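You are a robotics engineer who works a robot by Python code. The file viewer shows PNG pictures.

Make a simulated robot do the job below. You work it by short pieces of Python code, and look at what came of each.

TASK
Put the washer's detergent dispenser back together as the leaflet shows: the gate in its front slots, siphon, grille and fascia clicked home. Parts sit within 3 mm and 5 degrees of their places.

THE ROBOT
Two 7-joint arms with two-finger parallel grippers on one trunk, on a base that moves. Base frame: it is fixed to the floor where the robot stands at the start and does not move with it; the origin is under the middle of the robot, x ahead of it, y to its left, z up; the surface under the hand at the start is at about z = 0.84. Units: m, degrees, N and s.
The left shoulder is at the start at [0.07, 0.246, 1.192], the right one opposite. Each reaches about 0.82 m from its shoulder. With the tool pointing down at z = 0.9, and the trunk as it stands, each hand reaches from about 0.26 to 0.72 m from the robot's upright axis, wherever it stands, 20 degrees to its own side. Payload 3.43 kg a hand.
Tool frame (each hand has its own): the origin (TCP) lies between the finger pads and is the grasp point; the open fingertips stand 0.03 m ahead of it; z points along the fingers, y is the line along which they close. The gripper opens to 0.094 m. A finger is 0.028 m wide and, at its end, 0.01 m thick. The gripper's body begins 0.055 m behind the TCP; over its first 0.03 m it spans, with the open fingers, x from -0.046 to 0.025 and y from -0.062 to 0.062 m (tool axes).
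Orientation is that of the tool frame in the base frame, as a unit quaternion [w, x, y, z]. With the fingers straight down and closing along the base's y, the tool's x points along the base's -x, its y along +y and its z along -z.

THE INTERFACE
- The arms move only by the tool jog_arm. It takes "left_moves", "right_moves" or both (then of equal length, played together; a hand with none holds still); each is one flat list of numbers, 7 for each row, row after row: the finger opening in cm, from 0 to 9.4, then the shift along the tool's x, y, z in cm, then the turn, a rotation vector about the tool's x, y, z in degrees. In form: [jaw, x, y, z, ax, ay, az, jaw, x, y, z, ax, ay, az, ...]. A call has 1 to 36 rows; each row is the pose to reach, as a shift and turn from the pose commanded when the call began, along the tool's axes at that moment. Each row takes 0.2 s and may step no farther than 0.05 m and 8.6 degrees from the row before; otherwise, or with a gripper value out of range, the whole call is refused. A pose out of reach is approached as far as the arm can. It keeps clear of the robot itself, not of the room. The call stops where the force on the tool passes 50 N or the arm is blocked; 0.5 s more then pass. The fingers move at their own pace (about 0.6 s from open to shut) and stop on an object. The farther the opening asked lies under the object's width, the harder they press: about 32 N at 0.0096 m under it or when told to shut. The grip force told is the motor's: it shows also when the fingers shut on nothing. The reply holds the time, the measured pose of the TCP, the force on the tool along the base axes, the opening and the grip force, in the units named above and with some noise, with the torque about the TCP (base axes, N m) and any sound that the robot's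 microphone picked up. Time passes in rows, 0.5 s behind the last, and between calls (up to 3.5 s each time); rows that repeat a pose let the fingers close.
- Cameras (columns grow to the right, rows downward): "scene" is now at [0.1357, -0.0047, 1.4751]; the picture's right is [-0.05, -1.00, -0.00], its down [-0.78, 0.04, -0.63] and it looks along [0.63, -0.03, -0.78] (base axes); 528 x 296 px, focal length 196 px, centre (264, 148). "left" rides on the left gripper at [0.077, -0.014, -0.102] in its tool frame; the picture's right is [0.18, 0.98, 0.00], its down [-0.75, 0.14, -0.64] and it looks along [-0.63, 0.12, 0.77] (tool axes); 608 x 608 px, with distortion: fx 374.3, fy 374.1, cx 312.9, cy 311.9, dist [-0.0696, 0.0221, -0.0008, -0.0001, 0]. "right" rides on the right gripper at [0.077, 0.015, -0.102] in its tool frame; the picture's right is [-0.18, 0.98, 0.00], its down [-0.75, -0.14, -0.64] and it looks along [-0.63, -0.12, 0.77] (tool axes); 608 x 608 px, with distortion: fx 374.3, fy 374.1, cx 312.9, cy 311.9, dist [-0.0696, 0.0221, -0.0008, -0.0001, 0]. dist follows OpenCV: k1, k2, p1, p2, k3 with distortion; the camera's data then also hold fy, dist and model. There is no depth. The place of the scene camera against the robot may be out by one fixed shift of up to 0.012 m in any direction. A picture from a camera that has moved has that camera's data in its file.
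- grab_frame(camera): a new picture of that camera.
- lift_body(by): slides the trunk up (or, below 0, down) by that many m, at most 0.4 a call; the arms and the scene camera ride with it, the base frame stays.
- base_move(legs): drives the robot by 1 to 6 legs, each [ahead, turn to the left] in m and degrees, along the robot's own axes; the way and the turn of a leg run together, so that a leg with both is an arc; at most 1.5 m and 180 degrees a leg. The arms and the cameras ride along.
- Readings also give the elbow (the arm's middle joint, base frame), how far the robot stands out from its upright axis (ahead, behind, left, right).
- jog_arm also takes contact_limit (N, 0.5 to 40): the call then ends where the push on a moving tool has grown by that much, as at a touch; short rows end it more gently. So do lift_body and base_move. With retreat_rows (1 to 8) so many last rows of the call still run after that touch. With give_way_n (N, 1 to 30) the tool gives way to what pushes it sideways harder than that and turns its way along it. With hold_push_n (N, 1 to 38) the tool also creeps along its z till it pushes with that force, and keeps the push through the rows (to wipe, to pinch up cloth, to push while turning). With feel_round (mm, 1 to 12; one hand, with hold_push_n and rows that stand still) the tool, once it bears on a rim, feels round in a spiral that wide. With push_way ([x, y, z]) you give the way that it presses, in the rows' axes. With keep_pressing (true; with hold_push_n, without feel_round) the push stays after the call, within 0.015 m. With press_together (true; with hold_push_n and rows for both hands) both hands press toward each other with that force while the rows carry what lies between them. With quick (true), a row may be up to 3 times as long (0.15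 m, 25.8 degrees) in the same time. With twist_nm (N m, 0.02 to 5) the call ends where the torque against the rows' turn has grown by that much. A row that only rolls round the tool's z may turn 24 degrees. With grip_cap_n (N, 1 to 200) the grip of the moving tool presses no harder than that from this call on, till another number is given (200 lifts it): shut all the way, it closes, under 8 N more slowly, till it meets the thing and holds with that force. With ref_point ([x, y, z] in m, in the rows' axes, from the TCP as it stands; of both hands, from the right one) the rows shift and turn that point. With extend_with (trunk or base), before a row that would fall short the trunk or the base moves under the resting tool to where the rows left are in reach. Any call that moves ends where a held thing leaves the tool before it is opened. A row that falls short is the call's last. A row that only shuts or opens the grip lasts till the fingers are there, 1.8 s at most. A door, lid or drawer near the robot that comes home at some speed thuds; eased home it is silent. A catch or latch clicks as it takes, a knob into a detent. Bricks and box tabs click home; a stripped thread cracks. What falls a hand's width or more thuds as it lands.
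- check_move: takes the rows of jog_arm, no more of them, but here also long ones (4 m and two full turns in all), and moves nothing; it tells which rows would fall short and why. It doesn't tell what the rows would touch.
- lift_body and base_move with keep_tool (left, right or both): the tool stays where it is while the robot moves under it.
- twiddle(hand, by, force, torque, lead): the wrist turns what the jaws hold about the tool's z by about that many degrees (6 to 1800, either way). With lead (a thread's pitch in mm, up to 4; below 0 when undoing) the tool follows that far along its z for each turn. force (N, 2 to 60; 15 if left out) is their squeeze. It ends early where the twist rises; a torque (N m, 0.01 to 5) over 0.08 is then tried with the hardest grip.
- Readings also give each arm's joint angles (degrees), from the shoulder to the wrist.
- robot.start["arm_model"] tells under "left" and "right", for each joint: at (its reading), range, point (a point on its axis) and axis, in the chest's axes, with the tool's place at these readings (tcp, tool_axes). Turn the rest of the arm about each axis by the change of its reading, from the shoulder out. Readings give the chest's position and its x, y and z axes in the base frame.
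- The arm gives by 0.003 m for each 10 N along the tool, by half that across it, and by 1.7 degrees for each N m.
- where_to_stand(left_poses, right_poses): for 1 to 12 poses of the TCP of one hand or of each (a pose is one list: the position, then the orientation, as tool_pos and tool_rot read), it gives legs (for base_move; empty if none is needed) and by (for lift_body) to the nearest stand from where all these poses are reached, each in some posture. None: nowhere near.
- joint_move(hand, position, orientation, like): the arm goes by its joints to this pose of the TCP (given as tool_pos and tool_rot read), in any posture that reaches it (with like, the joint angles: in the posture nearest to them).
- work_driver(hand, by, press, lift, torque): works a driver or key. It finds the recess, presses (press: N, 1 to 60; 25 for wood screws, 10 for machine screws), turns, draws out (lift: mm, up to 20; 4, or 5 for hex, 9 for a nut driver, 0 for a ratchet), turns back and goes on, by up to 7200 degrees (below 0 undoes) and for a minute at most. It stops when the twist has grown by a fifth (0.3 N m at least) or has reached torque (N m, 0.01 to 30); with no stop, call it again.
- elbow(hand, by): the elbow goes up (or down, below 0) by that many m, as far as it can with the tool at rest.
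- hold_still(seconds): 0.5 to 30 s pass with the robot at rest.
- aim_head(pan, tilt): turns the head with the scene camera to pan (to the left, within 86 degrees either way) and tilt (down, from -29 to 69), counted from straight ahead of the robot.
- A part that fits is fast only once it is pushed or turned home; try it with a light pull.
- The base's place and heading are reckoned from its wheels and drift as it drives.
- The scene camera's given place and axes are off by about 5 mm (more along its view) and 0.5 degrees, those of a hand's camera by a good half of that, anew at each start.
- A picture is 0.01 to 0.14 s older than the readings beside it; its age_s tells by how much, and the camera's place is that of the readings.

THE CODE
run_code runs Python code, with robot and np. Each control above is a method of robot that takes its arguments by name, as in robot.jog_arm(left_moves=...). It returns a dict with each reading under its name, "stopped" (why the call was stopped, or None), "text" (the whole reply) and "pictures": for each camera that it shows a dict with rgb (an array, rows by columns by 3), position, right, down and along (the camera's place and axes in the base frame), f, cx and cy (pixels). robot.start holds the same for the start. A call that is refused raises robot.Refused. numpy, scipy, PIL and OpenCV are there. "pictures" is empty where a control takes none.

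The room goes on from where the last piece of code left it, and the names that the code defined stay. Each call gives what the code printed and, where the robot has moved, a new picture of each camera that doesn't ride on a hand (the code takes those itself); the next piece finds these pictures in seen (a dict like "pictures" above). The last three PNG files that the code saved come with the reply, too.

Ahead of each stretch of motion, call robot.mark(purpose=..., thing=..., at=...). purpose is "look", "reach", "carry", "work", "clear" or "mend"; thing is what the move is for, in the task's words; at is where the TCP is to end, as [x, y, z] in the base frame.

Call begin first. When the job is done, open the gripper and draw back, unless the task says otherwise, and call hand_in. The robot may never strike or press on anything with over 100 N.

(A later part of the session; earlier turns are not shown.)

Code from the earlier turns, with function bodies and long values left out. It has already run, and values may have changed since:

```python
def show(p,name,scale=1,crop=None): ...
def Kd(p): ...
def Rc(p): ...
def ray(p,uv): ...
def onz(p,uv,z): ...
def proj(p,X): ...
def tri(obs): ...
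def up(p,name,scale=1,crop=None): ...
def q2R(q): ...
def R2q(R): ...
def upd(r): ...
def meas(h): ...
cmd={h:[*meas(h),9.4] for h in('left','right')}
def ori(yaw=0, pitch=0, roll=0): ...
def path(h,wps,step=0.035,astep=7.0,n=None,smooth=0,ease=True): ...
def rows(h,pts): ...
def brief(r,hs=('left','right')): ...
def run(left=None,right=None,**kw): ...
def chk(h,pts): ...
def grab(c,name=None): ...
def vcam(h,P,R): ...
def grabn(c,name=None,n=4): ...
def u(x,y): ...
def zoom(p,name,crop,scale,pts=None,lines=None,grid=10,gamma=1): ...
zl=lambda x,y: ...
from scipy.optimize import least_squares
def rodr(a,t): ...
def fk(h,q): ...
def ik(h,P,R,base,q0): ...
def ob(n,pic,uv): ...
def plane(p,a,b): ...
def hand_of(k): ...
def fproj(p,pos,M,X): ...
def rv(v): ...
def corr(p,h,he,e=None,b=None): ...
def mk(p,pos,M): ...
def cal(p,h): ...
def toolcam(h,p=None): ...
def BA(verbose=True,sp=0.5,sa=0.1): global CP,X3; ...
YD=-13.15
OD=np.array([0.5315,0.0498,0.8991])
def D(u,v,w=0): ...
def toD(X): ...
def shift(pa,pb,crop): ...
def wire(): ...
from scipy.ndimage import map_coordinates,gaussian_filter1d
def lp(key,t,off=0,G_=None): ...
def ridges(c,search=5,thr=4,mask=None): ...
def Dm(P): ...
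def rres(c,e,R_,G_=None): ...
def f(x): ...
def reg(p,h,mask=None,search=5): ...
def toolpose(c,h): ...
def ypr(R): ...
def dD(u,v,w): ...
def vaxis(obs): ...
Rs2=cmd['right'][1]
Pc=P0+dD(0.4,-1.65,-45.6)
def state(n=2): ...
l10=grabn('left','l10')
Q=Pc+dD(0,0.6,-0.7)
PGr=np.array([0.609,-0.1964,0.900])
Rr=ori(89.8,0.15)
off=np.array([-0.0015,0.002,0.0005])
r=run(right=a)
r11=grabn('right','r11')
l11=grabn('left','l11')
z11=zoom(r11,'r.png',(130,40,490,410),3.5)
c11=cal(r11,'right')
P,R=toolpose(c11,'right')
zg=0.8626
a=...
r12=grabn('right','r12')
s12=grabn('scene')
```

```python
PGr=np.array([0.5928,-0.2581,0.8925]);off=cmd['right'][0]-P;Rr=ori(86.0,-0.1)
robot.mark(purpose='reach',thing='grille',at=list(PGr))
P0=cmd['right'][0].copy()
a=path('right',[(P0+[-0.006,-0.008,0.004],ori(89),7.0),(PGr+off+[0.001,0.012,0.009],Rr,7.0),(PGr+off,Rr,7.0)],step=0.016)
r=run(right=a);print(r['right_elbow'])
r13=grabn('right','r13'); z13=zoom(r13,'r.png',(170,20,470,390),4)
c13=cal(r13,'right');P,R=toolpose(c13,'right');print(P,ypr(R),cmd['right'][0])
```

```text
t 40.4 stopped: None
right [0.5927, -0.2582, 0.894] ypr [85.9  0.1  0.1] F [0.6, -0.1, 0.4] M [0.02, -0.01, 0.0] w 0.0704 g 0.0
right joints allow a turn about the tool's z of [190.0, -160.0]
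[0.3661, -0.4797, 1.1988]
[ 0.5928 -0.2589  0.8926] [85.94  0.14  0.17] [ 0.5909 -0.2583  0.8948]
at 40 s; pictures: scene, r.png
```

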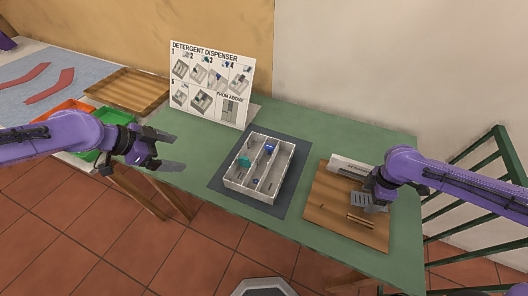

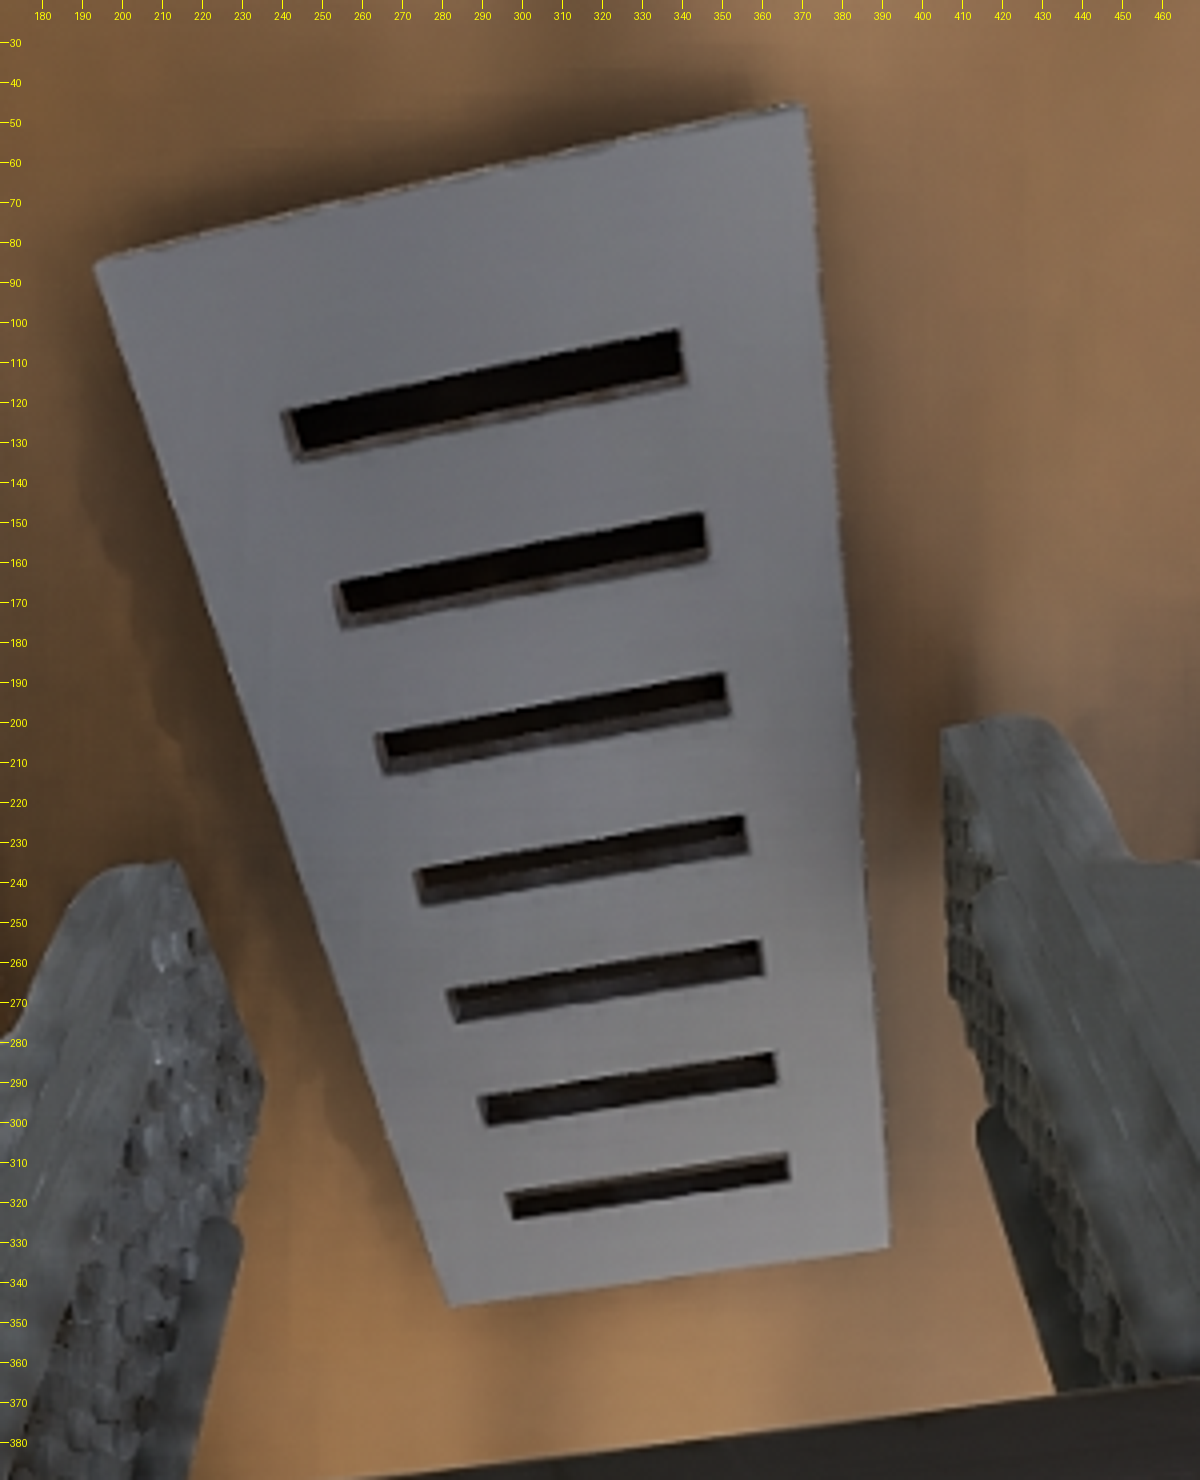

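```python
tc=toolcam('right')
cn=[z13(93,266),z13(806,104),z13(890,1247),z13(449,1307)]
for z in(0.029,0.030,0.031):
    Q=np.array([onz(tc,a,z) for a in cn])*1e3; print(z,Q.round(1).tolist(),[np.linalg.norm(Q[i]-Q[(i+1)%4]).round(2) for i in range(4)],Q.mean(0))
print(tri([(c13,cn[3]),(c11,z11(504,661))]),tri([(c13,z13(791,1179)),(c11,z11(887,506))]),tri([(c13,z13(422,906)),(c11,z11(511,88))]))
# thickness from the far wall of the middle slot
A=onz(tc,z13(585,880),0.030);v=ray(tc,z13(581,858));B=tc['position']+v*(A[0]-tc['position'][0])/v[0];print(A,B)
print([onz(tc,z13(*a),0.03) for a in[(176,859),(265,1080),(940,730),(948,992)]])
print([onz(tc,z13(*a),0.03)[0] for a in[(483,370),(492,424),(647,1171),(653,1200)]])
```

```text
0.029 [[62.8, -24.5, 29.0], [62.9, 28.5, 29.0], [-48.5, 28.0, 29.0], [-48.6, -24.4, 29.0]] [np.float64(52.95), np.float64(111.38), np.float64(52.39), np.float64(111.39)] [ 7.1632  1.8986 29.    ]
0.03 [[62.7, -24.8, 30.0], [62.8, 28.6, 30.0], [-49.5, 28.1, 30.0], [-49.5, -24.7, 30.0]] [np.float64(53.37), np.float64(112.26), np.float64(52.8), np.float64(112.28)] [ 6.6295  1.8008 30.    ]
0.031 [[62.6, -25.1, 31.0], [62.7, 28.7, 31.0], [-50.4, 28.2, 31.0], [-50.5, -25.0, 31.0]] [np.float64(53.79), np.float64(113.15), np.float64(53.22), np.float64(113.16)] [ 6.0957  1.7029 31.    ]
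(array([ 0.627 , -0.1951,  0.846 ]), [array([0.3, 0. ]), array([-0.4, -0. ])]) (array([ 0.5781, -0.2064,  0.8466]), [array([0.3, 0. ]), array([-0.3, -0.1])]) (array([ 0.6107, -0.2552,  0.8456]), [array([ 0.4, -0. ]), array([-0.6, -0.1])])
[0.0044 0.0019 0.03  ] [0.0044 0.0015 0.0345]
[array([ 0.014 , -0.0358,  0.03  ]), array([-0.0127, -0.0357,  0.03  ]), array([0.0136, 0.0359, 0.03  ]), array([-0.0149,  0.0357,  0.03  ])]
[np.float64(0.04994273755893204), np.float64(0.04595123282494661), np.float64(-0.032730540025777494), np.float64(-0.03710160190927202)]
at 40 s; pictures: none, as the robot has not moved
```

```python
P1=cmd['right'][0]+Rr.apply([0.0062,0.0017,0.0047])
robot.mark(purpose='reach',thing='grille',at=list(P1-off))
r=run(right=[(P1,Rr,6.4)])
r14=grabn('right','r14'); z14=zoom(r14,'r.png',(170,20,470,390),4)
c14=cal(r14,'right');P,R=toolpose(c14,'right');print(P,ypr(R),cmd['right'][0])
def grille_fit(p,init,L=113.2,W=53.4):
    a=p['rgb'].astype(float);g=(a[...,2]-a[...,0])/(a.sum(2)+30)*100
    loc=np.array([[L/2,-W/2,0],[L/2,W/2,0],[-L/2,W/2,0],[-L/2,-W/2,0]])
    def pts(x,X): return (X@rv(np.radians(x[3:])).T+x[:3])/1e3
    x=np.array(init,float)
    for srch in(10,3):
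        O=[]
        for i in range(4):
            for t in np.linspace(0.06,0.94,25):
                X=loc[i]+(loc[(i+1)%4]-loc[i])*t;X2=X+(loc[(i+1)%4]-loc[i])*0.01
                q=proj(tc,pts(x,np.array([X,X2,[0,0,0]])));d=q[1]-q[0];d/=np.linalg.norm(d);nn=np.array([-d[1],d[0]]);nn*=np.sign(nn@(q[2]-q[0]))
                ss=np.arange(-srch,srch,0.1);prof=np.mean([map_coordinates(g,(q[0]+k*d+ss[:,None]*nn)[:,::-1].T,order=1) for k in(-2,-1,0,1,2)],0)
                gr=gaussian_filter1d(prof,8,order=1);O.append((X,q[0]+ss[gr.argmax()]*nn,nn))
        Xs=np.array([o[0] for o in O]);U=np.array([o[1] for o in O]);N=np.array([o[2] for o in O])
        s_=least_squares(lambda x:np.r_[((proj(tc,pts(x,Xs))-U)*N).sum(1)/0.4,x[3:5]/0.3],x,loss='soft_l1');x=s_.x
    return x.round(2),np.median(abs(s_.fun)).round(2)
print(grille_fit(r13,[6,1.7,31,0,0,0]),grille_fit(r14,[0,0,26,0,0,0]))
```

```text
t 41.3 stopped: None
right [0.5906, -0.2651, 0.8899] ypr [85.9  0.1  0.1] F [0.1, -0.1, -0.3] M [-0.03, 0.04, -0.02] w 0.0642 g 0.0
right joints allow a turn about the tool's z of [190.0, -160.0]
[ 0.5908 -0.2641  0.8892] [85.92  0.17  0.08] [ 0.5888 -0.2644  0.8901]
(array([ 6.62,  1.81, 29.87,  0.11,  0.35,  0.1 ]), np.float64(0.24)) (array([ 0.67, -0.14, 25.58,  0.14,  0.21,  0.1 ]), np.float64(0.22))
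at 41 s; pictures: scene, r.png
```

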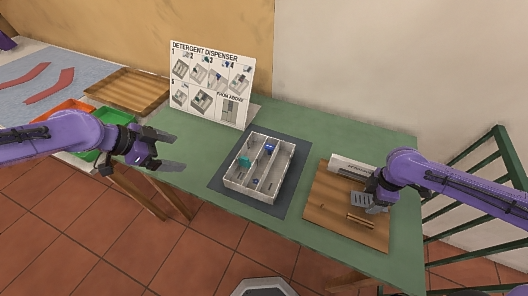

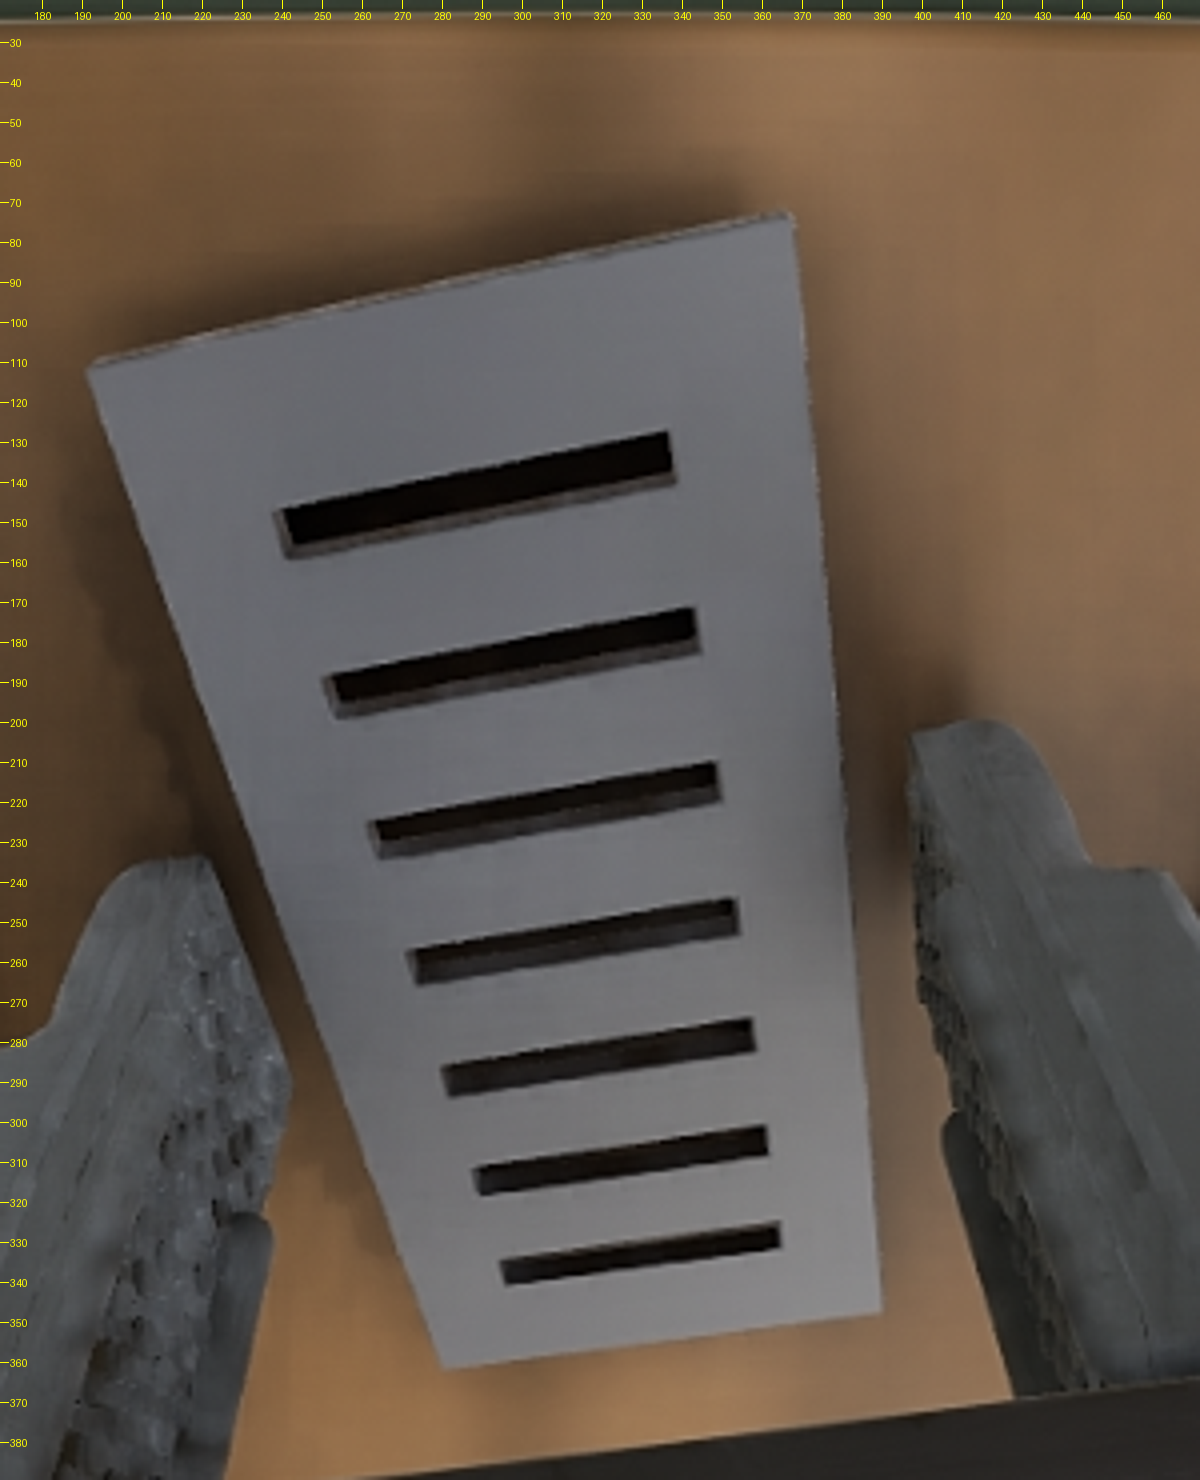

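```python
r=run(right=[(P1,Rr,0)],grip_cap_n=24)
r15=grabn('right','r15'); z15=zoom(r15,'r.png',(170,20,470,390),3)
print(grille_fit(r15,[0,0,26,0,0,0]))
```

```text
t 42.2 stopped: None
right [0.5906, -0.2651, 0.8897] ypr [85.9 -0.   0.2] F [-0.2, -0.8, -0.6] M [0.01, -0.01, 0.0] w 0.053 g 21.8
left_mean force [0.06, 0.1, 0.31]
right_mean force [-0.14, 0.12, 0.39]
right joints allow a turn about the tool's z of [190.0, -160.0]
(array([ 0.65,  0.27, 25.28,  0.11,  0.22,  0.12]), np.float64(0.25))
at 42 s; pictures: scene, r.png
```

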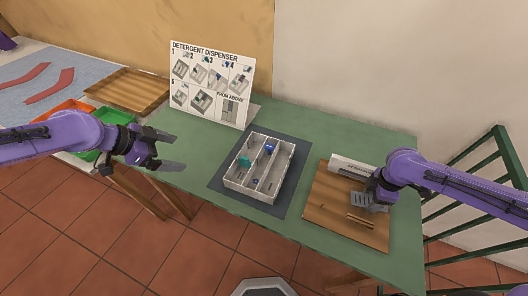

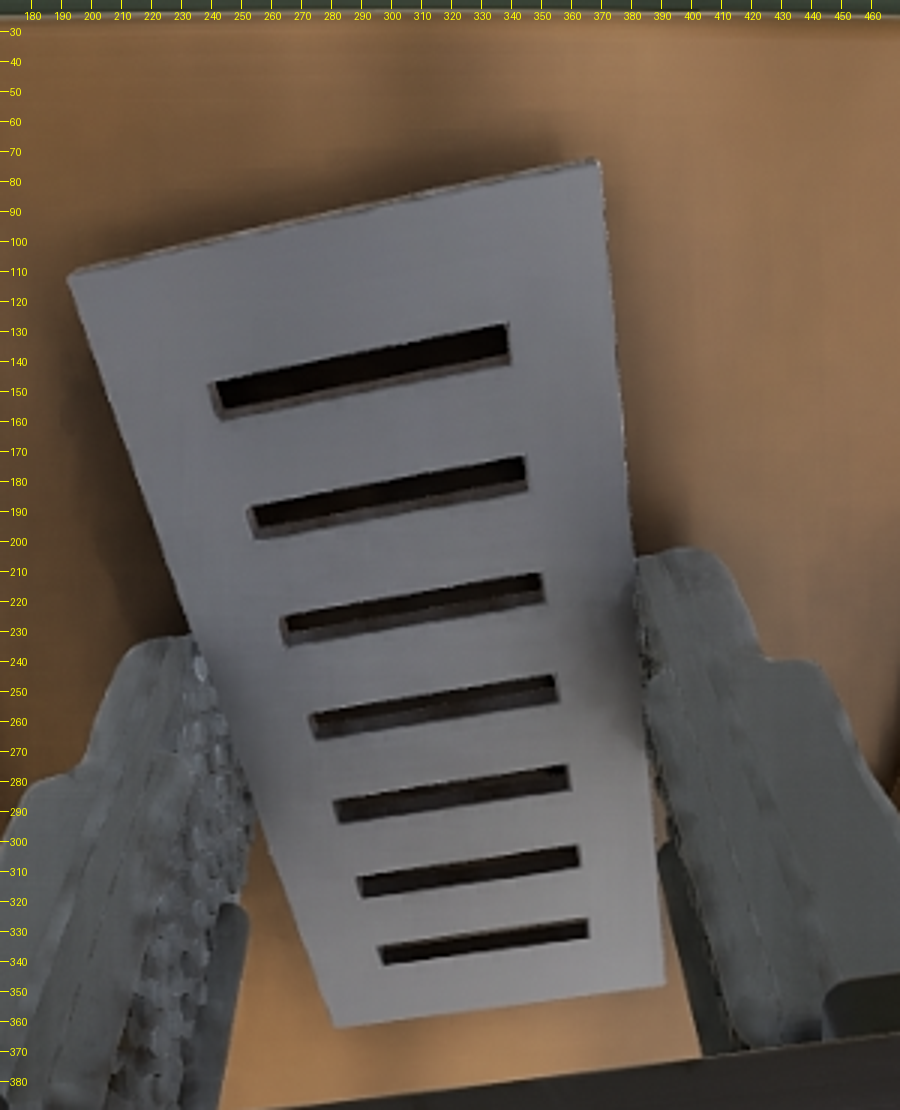

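```python
H=D(181.6,90.1,48)+[-0.001,-0.0005,0.001];Rr2=ori(YD-0.2,0)
robot.mark(purpose='carry',thing='grille',at=list(H))
a=path('right',[(P1+[0,0.003,0.045],Rr,0),(P1+[0.008,0.04,0.10],ori(76),0),(H+[-0.012,-0.03,0.04],ori(YD+3),0),(H+[0,0,0.015],Rr2,0),(H,Rr2,0)],step=0.026,astep=6.5,smooth=1)
chk('right',a)
r=run(right=a); print(r['right_elbow'],r['right_joint angles'],r['chest position'])
r16=grabn('right','r16'); l16=grabn('left','l16'); z16=zoom(r16,'r.png',(0,0,608,420),2.4); zl16=zoom(l16,'l.png',(210,185,340,285),10)
c16=reg(r16,'right');cl16=reg(l16,'left');P,R=toolpose(c16,'right');print('tcp',toD(P),ypr(R))
print(shift(r15,r16,(260,170,370,340)))
```

```text
every row is in reach
t 47.3 stopped: None
right [0.7293, 0.0937, 0.946] ypr [-13.6  -0.1  -0. ] F [0.1, 0.4, -0.2] M [0.01, -0.02, 0.01] w 0.053 g 21.8
right joints allow a turn about the tool's z of [110.0, -280.0]
[0.5299, -0.1422, 1.2763] [110.9, 1.8, 41.0, 63.9, -24.3, -73.1, 87.2] [0.1383, 0.0162, 1.1919]
reg right 59 [-0.29  1.32  0.43  0.05  0.09  0.22] 0.05
reg left 179 [-1.95  0.68  0.54  0.05  0.08  0.39] 0.06
tcp [181.5305  88.6469  47.6961] [-13.18  -0.11   0.02]
(array([ 0.11, -0.17], dtype=float32), 0.737)
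at 47 s; pictures: scene, r.png, l.png
```

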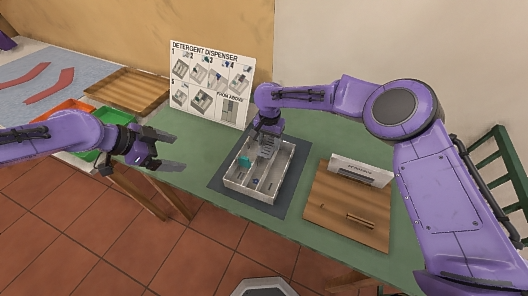

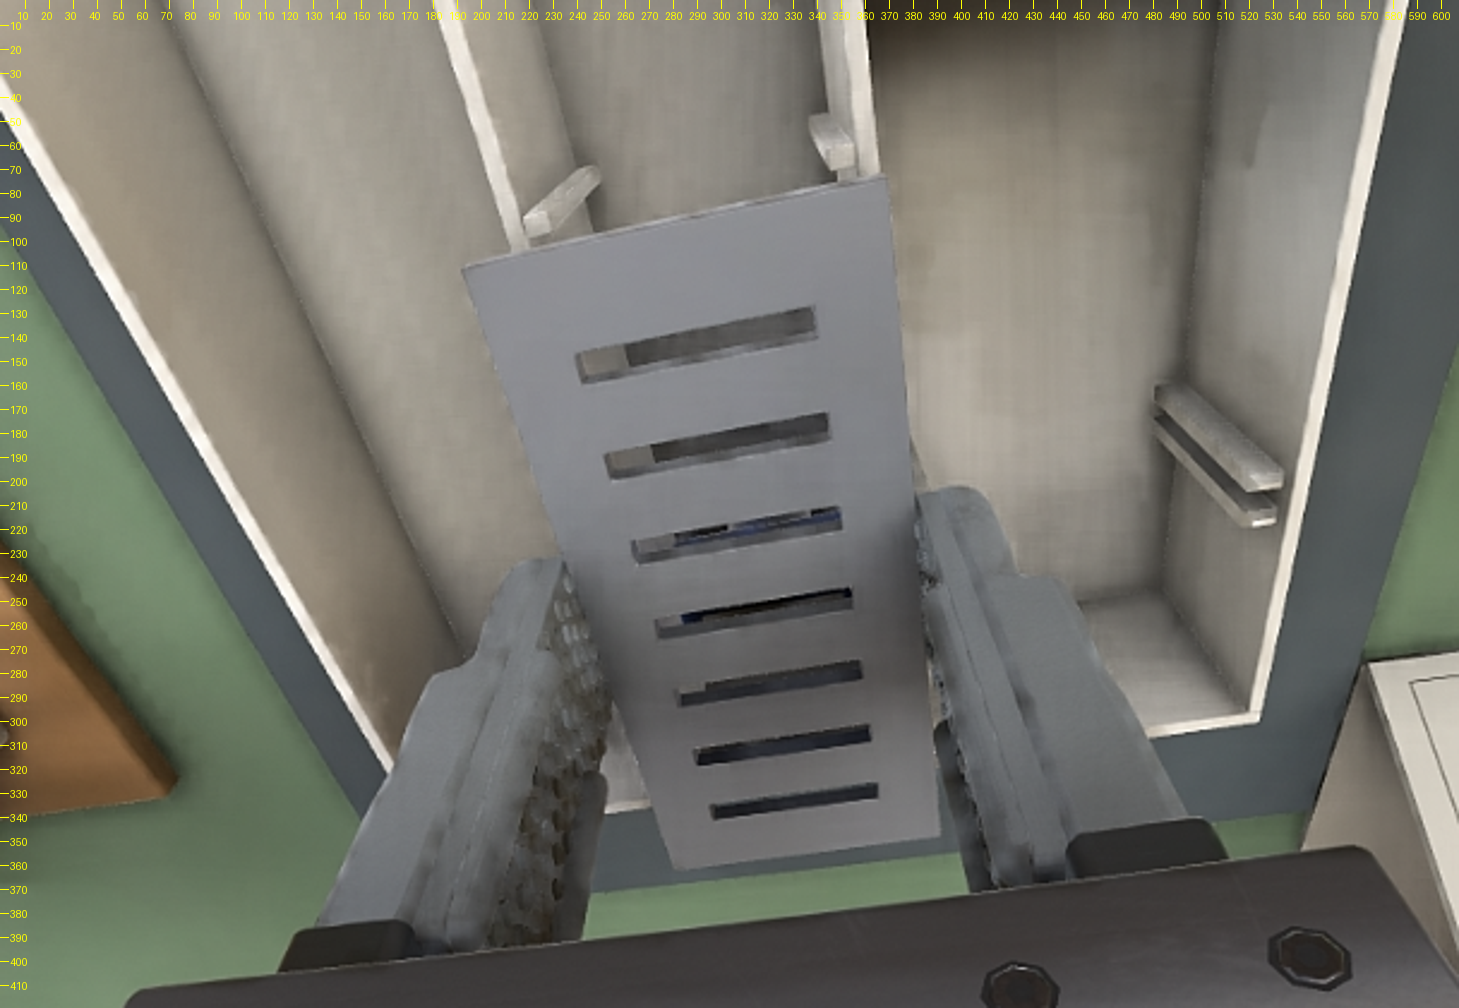

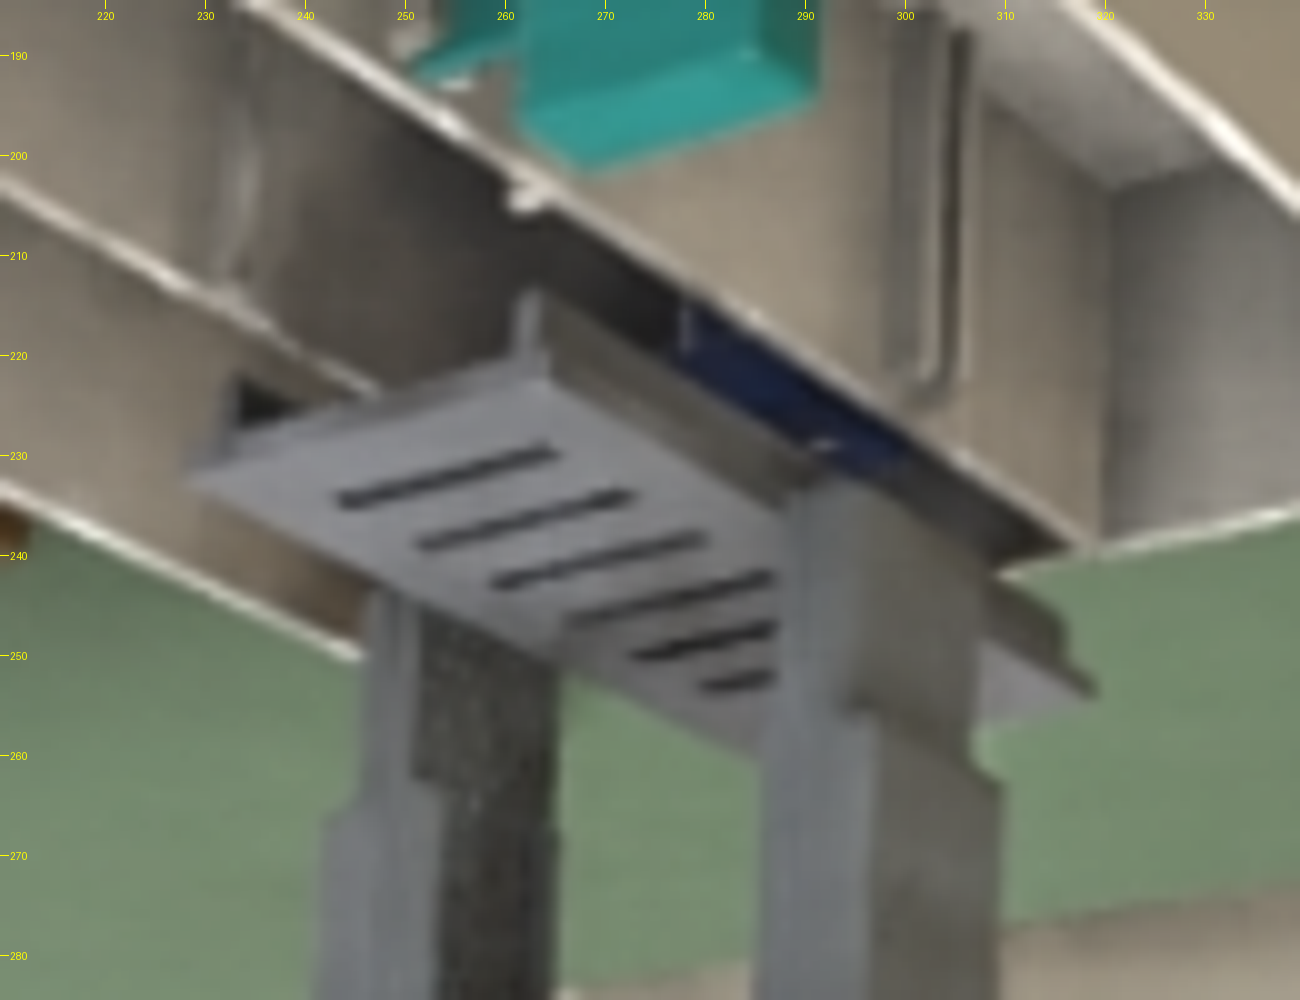

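```python
def onv(c,uv,v):
    o=toD(c['position']);d=toD(c['position']+ray(c,uv))-o;return o+d*(v-o[1])/d[1]
def onu(c,uv,u_):
    o=toD(c['position']);d=toD(c['position']+ray(c,uv))-o;return o+d*(u_-o[0])/d[0]
Q=[]
for n,a,b in[('FR',(461,270),(185,481)),('FL',(887,179),(548,381)),('BL',(941,835),(1101,697))]:
    X,e=tri([(c16,z16(*a)),(cl16,zl16(*b))]);print(n,toD(X),e);Q.append(toD(X))
for w in(21.5,22.2):
    print([toD(onz(c16,z16(*a),OD[2]+w/1e3)).round(1) for a in[(461,270),(887,179),(941,835),(676,870)]])
print('ribs',toD(onz(c16,z16(551,232),OD[2])),toD(onz(c16,z16(832,171),OD[2])))
def box(u0,u1,v0,v1,w0,w1,col='red'):
    L=[]
    for w in(w0,w1):
        L+=[(D(u0,v0,w),D(u1,v0,w),col),(D(u0,v1,w),D(u1,v1,w),col),(D(u0,v0,w),D(u0,v1,w),col),(D(u1,v0,w),D(u1,v1,w),col)]
    for a in(u0,u1):
        for b in(v0,v1):L.append((D(a,b,w0),D(a,b,w1),col))
    return L
for v in(111.8,112.4):print('skirt',onv(cl16,zl16(540,288),v),onv(cl16,zl16(1066,620),v))
print('skirt R',onv(cl16,zl16(221,400),65.3))
zoom(cl16,'l.png',(220,195,330,270),13,lines=box(124.3,237.5,62,115.7,22,18)+box(126.8,235,110,112.4,18,10,'lime')+box(126.8,235,65.3,67.7,18,10,'lime'))
```

```text
FR [125.0833  62.3451  21.6846] [array([0.8, 0.4]), array([-0.2,  0. ])]
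FL [125.1394 115.6249  21.5285] [array([-0.1, -0.1]), array([0., 0.])]
BL [239.0021 115.6469  20.0248] [array([-0.2, -0.2]), array([0.1, 0.1])]
[array([124.9,  62.1,  21.5]), array([125.2, 115.7,  21.5]), array([237.6, 115.6,  21.5]), array([237.7,  62.2,  21.5])]
[array([124.8,  62.3,  22.2]), array([125.1, 115.6,  22.2]), array([236.9, 115.5,  22.2]), array([237. ,  62.4,  22.2])]
ribs [125.851  69.682   0.   ] [125.9283 110.4644   0.    ]
skirt [127.3122 111.8      8.9512] [235.8411 111.8      9.5995]
skirt [126.6175 112.4      9.3944] [234.8818 112.4     10.041 ]
skirt R [127.1159  65.3     11.617 ]
at 47 s; pictures: l.png
```

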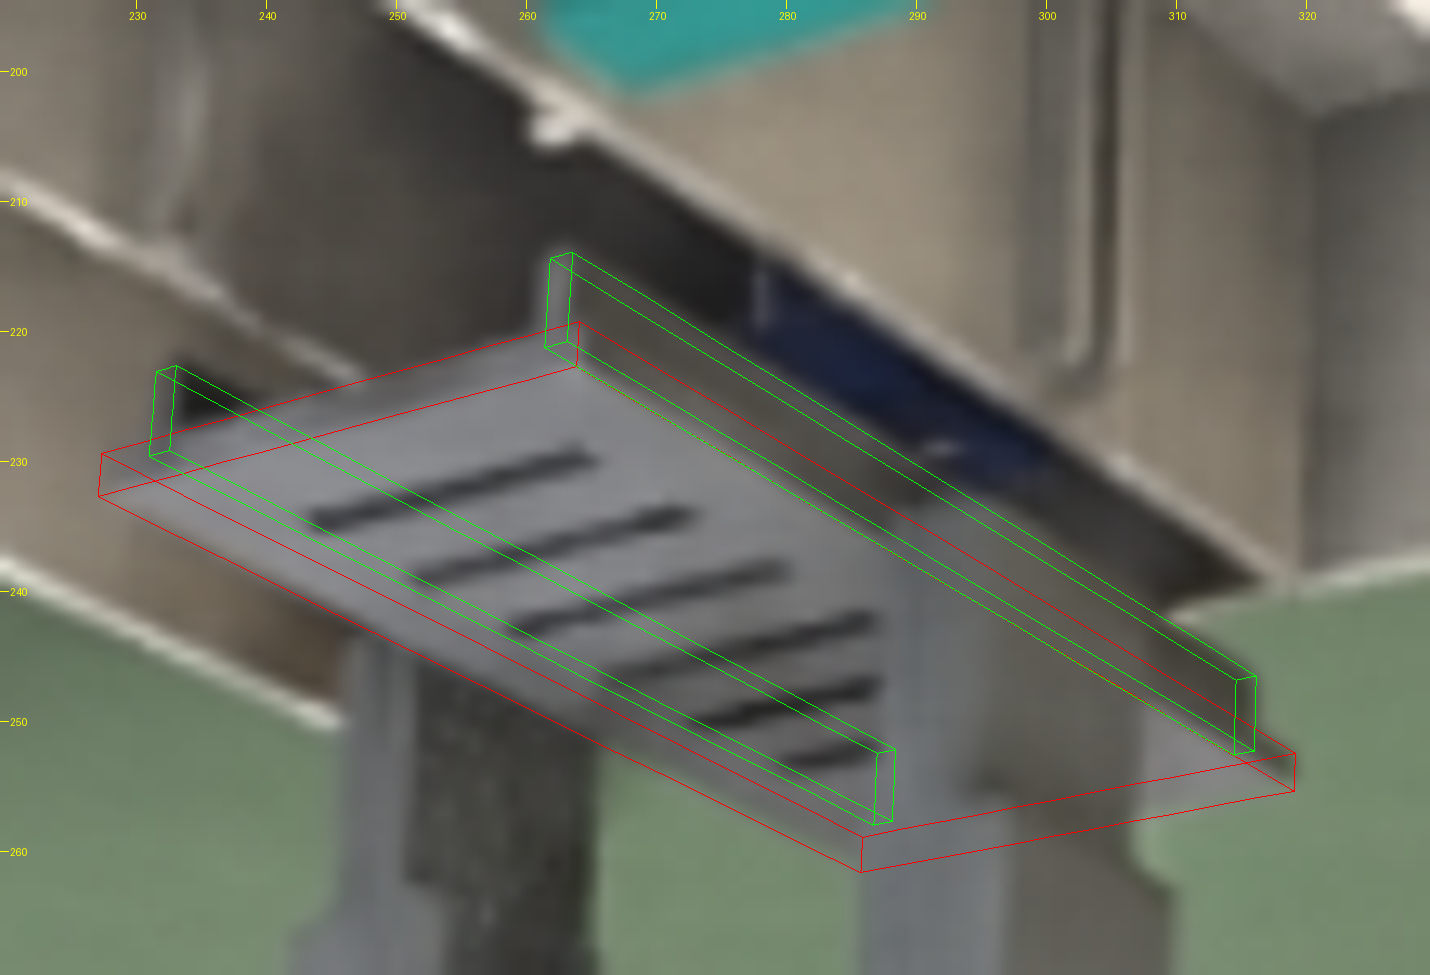

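```python
P0=cmd['right'][0].copy()
robot.mark(purpose='carry',thing='grille',at=list(D(181.5,90,30)))
a=[(P0+dD(-0.1,1.2,-w),Rr2,0) for w in(2.5,4.5,6.5,9,12,14.5,17,19,20.5)]
r=run(right=a,contact_limit=8); print(toD(r['right_tool_pos']))
r17=grabn('right','r17'); l17=grabn('left','l17'); z17=zoom(r17,'r.png',(0,0,608,420),2); zl17=zoom(l17,'l.png',(210,175,340,275),8)
c17=reg(r17,'right');P,R=toolpose(c17,'right');print('tcp',toD(P),ypr(R))
```

```text
t 49.4 stopped: None
right [0.7294, 0.096, 0.9289] ypr [-13.3   0.1   0.1] F [0.2, -1.2, 5.3] M [-0.01, 0.0, 0.02] w 0.053 g 21.4
right joints allow a turn about the tool's z of [110.0, -280.0]
heard snap
[182.2001  90.011   29.8   ]
reg right 54 [-0.53  0.82  0.63  0.04  0.04  0.25] 0.06
tcp [181.142   89.8955  30.6   ] [-13.1    0.06   0.06]
at 49 s; pictures: scene, r.png, l.png
```

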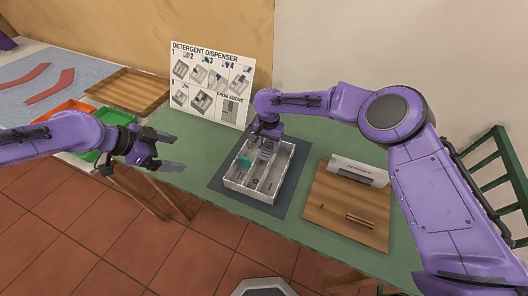

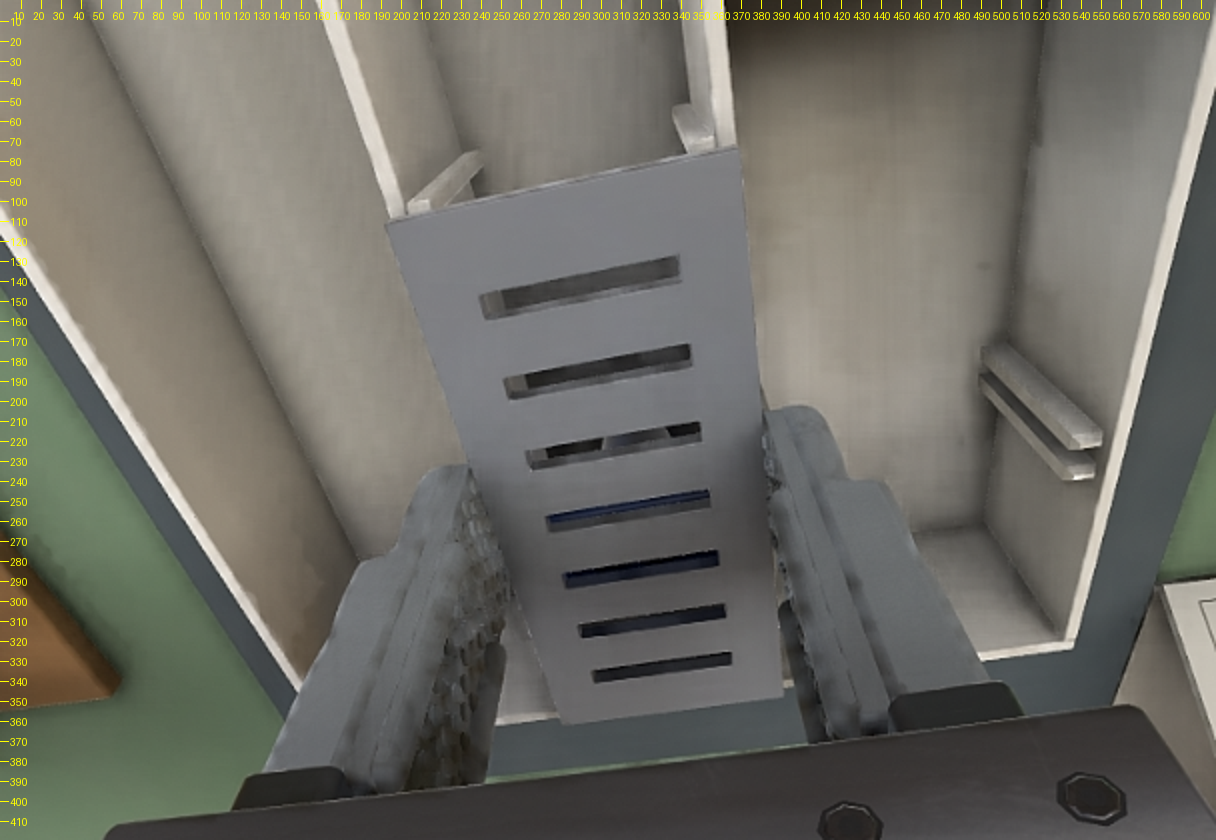

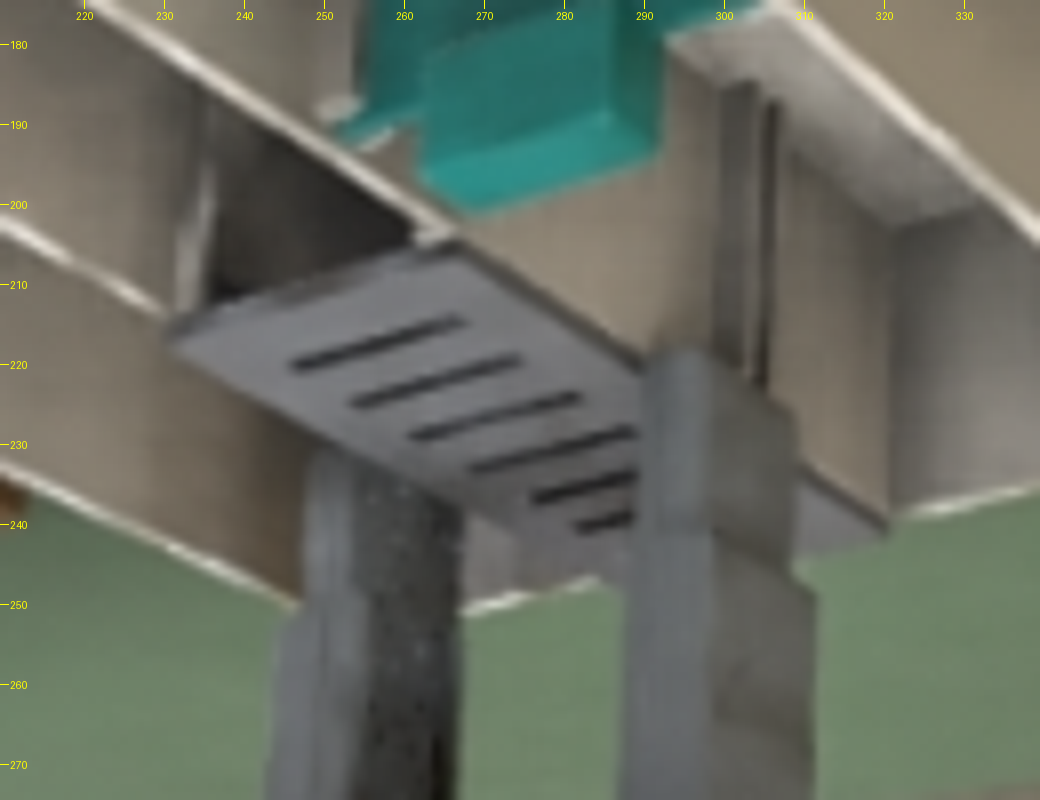

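```python
robot.mark(purpose='work',thing='grille',at=list(D(181.5,90,30)))
r=run(right=[(P0+dD(-0.1,1.0,-w),Rr2,0) for w in(22.5,24)]);state()
r=run(right=[(P0+dD(-0.1,0.9,-w),Rr2,0) for w in(20,17,15.2)]);c18=state(4)
print(shift(r17,c18,(260,170,370,340)))
l18=grabn('left','l18');cl18=reg(l18,'left');reg(l17,'left');zl18=zoom(l18,'l.png',(210,175,340,275),8)
```

```text
t 50.1 stopped: None
right [0.7294, 0.096, 0.9289] ypr [-13.3   0.1   0.2] F [-0.1, -0.7, 13.3] M [-0.05, 0.13, 0.01] w 0.053 g 21.1
right joints allow a turn about the tool's z of [110.0, -280.0]
reg right 54 [-0.64  0.81  0.73  0.05  0.04  0.25] 0.07
tcp in drawer [181.09  89.88  30.63] [-13.11   0.09   0.08]
t 51.0 stopped: None
right [0.7295, 0.0961, 0.9289] ypr [-13.3   0.1   0.1] F [0.3, -0.3, -2.5] M [0.02, -0.1, 0.03] w 0.053 g 21.7
right joints allow a turn about the tool's z of [110.0, -280.0]
reg right 54 [-0.67  0.74  0.59  0.05  0.04  0.22] 0.05
tcp in drawer [181.14  89.91  30.62] [-13.1    0.03   0.04]
(array([-0.03, -0.01], dtype=float32), 0.999)
reg left 177 [-1.4   0.08  1.08  0.    0.15  0.25] 0.05
reg left 166 [-0.63 -0.09  0.72  0.03  0.04  0.39] 0.05
at 51 s; pictures: scene, l.png
```

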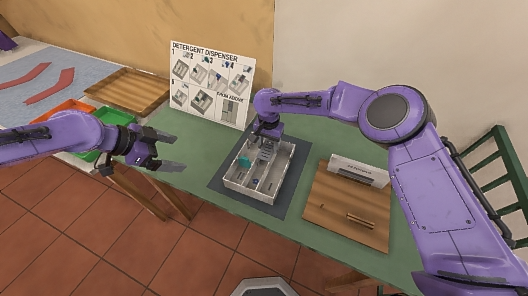

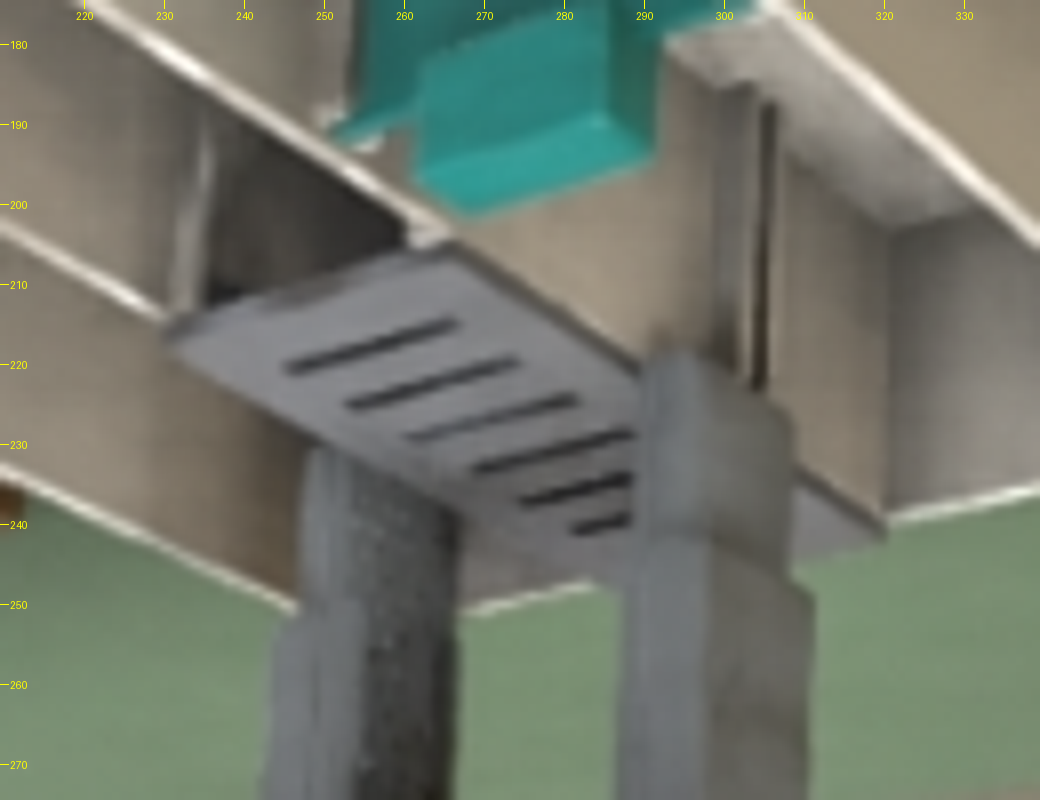

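```python
Q=P0+dD(-0.1,0.9,-16.3)
robot.mark(purpose='clear',thing='grille',at=list(Q+[0,0,0.03]))
a=[(Q,Rr2,6.4),(Q,Rr2,6.4),(Q+[0,0,0.003],Rr2,6.4),(Q+[0,0,0.015],Rr2,6.4),(Q+[0,-0.003,0.032],Rr2,6.4)]
r=run(right=a,grip_cap_n=200)
HF=np.array([0.712,-0.236,0.992]);Rf=ori(75.3,-0.1)
robot.mark(purpose='reach',thing='fascia',at=list(HF))
a=path('right',[((0.728,0.02,1.0),ori(8),6.0),(HF+off,Rf,5.0)],step=0.028,smooth=1)
r=run(right=a);print(r['right_elbow'])
r19=grabn('right','r19'); l19=grabn('left','l19'); z19=zoom(r19,'r.png',(200,0,500,400),3.5); zl19=zoom(l19,'l.png',(80,30,390,270),4)
c19=cal(r19,'right');P,R=toolpose(c19,'right');print(P,ypr(R),cmd['right'][0]);cl19=reg(l19,'left')
```

```text
t 52.4 stopped: None
right [0.7297, 0.0927, 0.9617] ypr [-13.3   0.1   0.1] F [-0.4, -0.3, 0.0] M [-0.01, -0.03, 0.06] w 0.0638 g 0.0
right joints allow a turn about the tool's z of [110.0, -280.0]
t 55.9 stopped: None
right [0.7115, -0.2367, 0.9941] ypr [75.2  0.  -0.2] F [-0.5, 0.9, 0.2] M [0.0, -0.02, 0.01] w 0.0489 g 0.1
right joints allow a turn about the tool's z of [260.0, -170.0]
[0.4414, -0.4272, 1.2586]
[ 0.7135 -0.2371  0.9941] [75.37  0.02 -0.16] [ 0.7101 -0.2362  0.9943]
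reg left 211 [-1.49  0.23  0.74 -0.04  0.07  0.21] 0.08
at 56 s; pictures: scene, r.png, l.png
```

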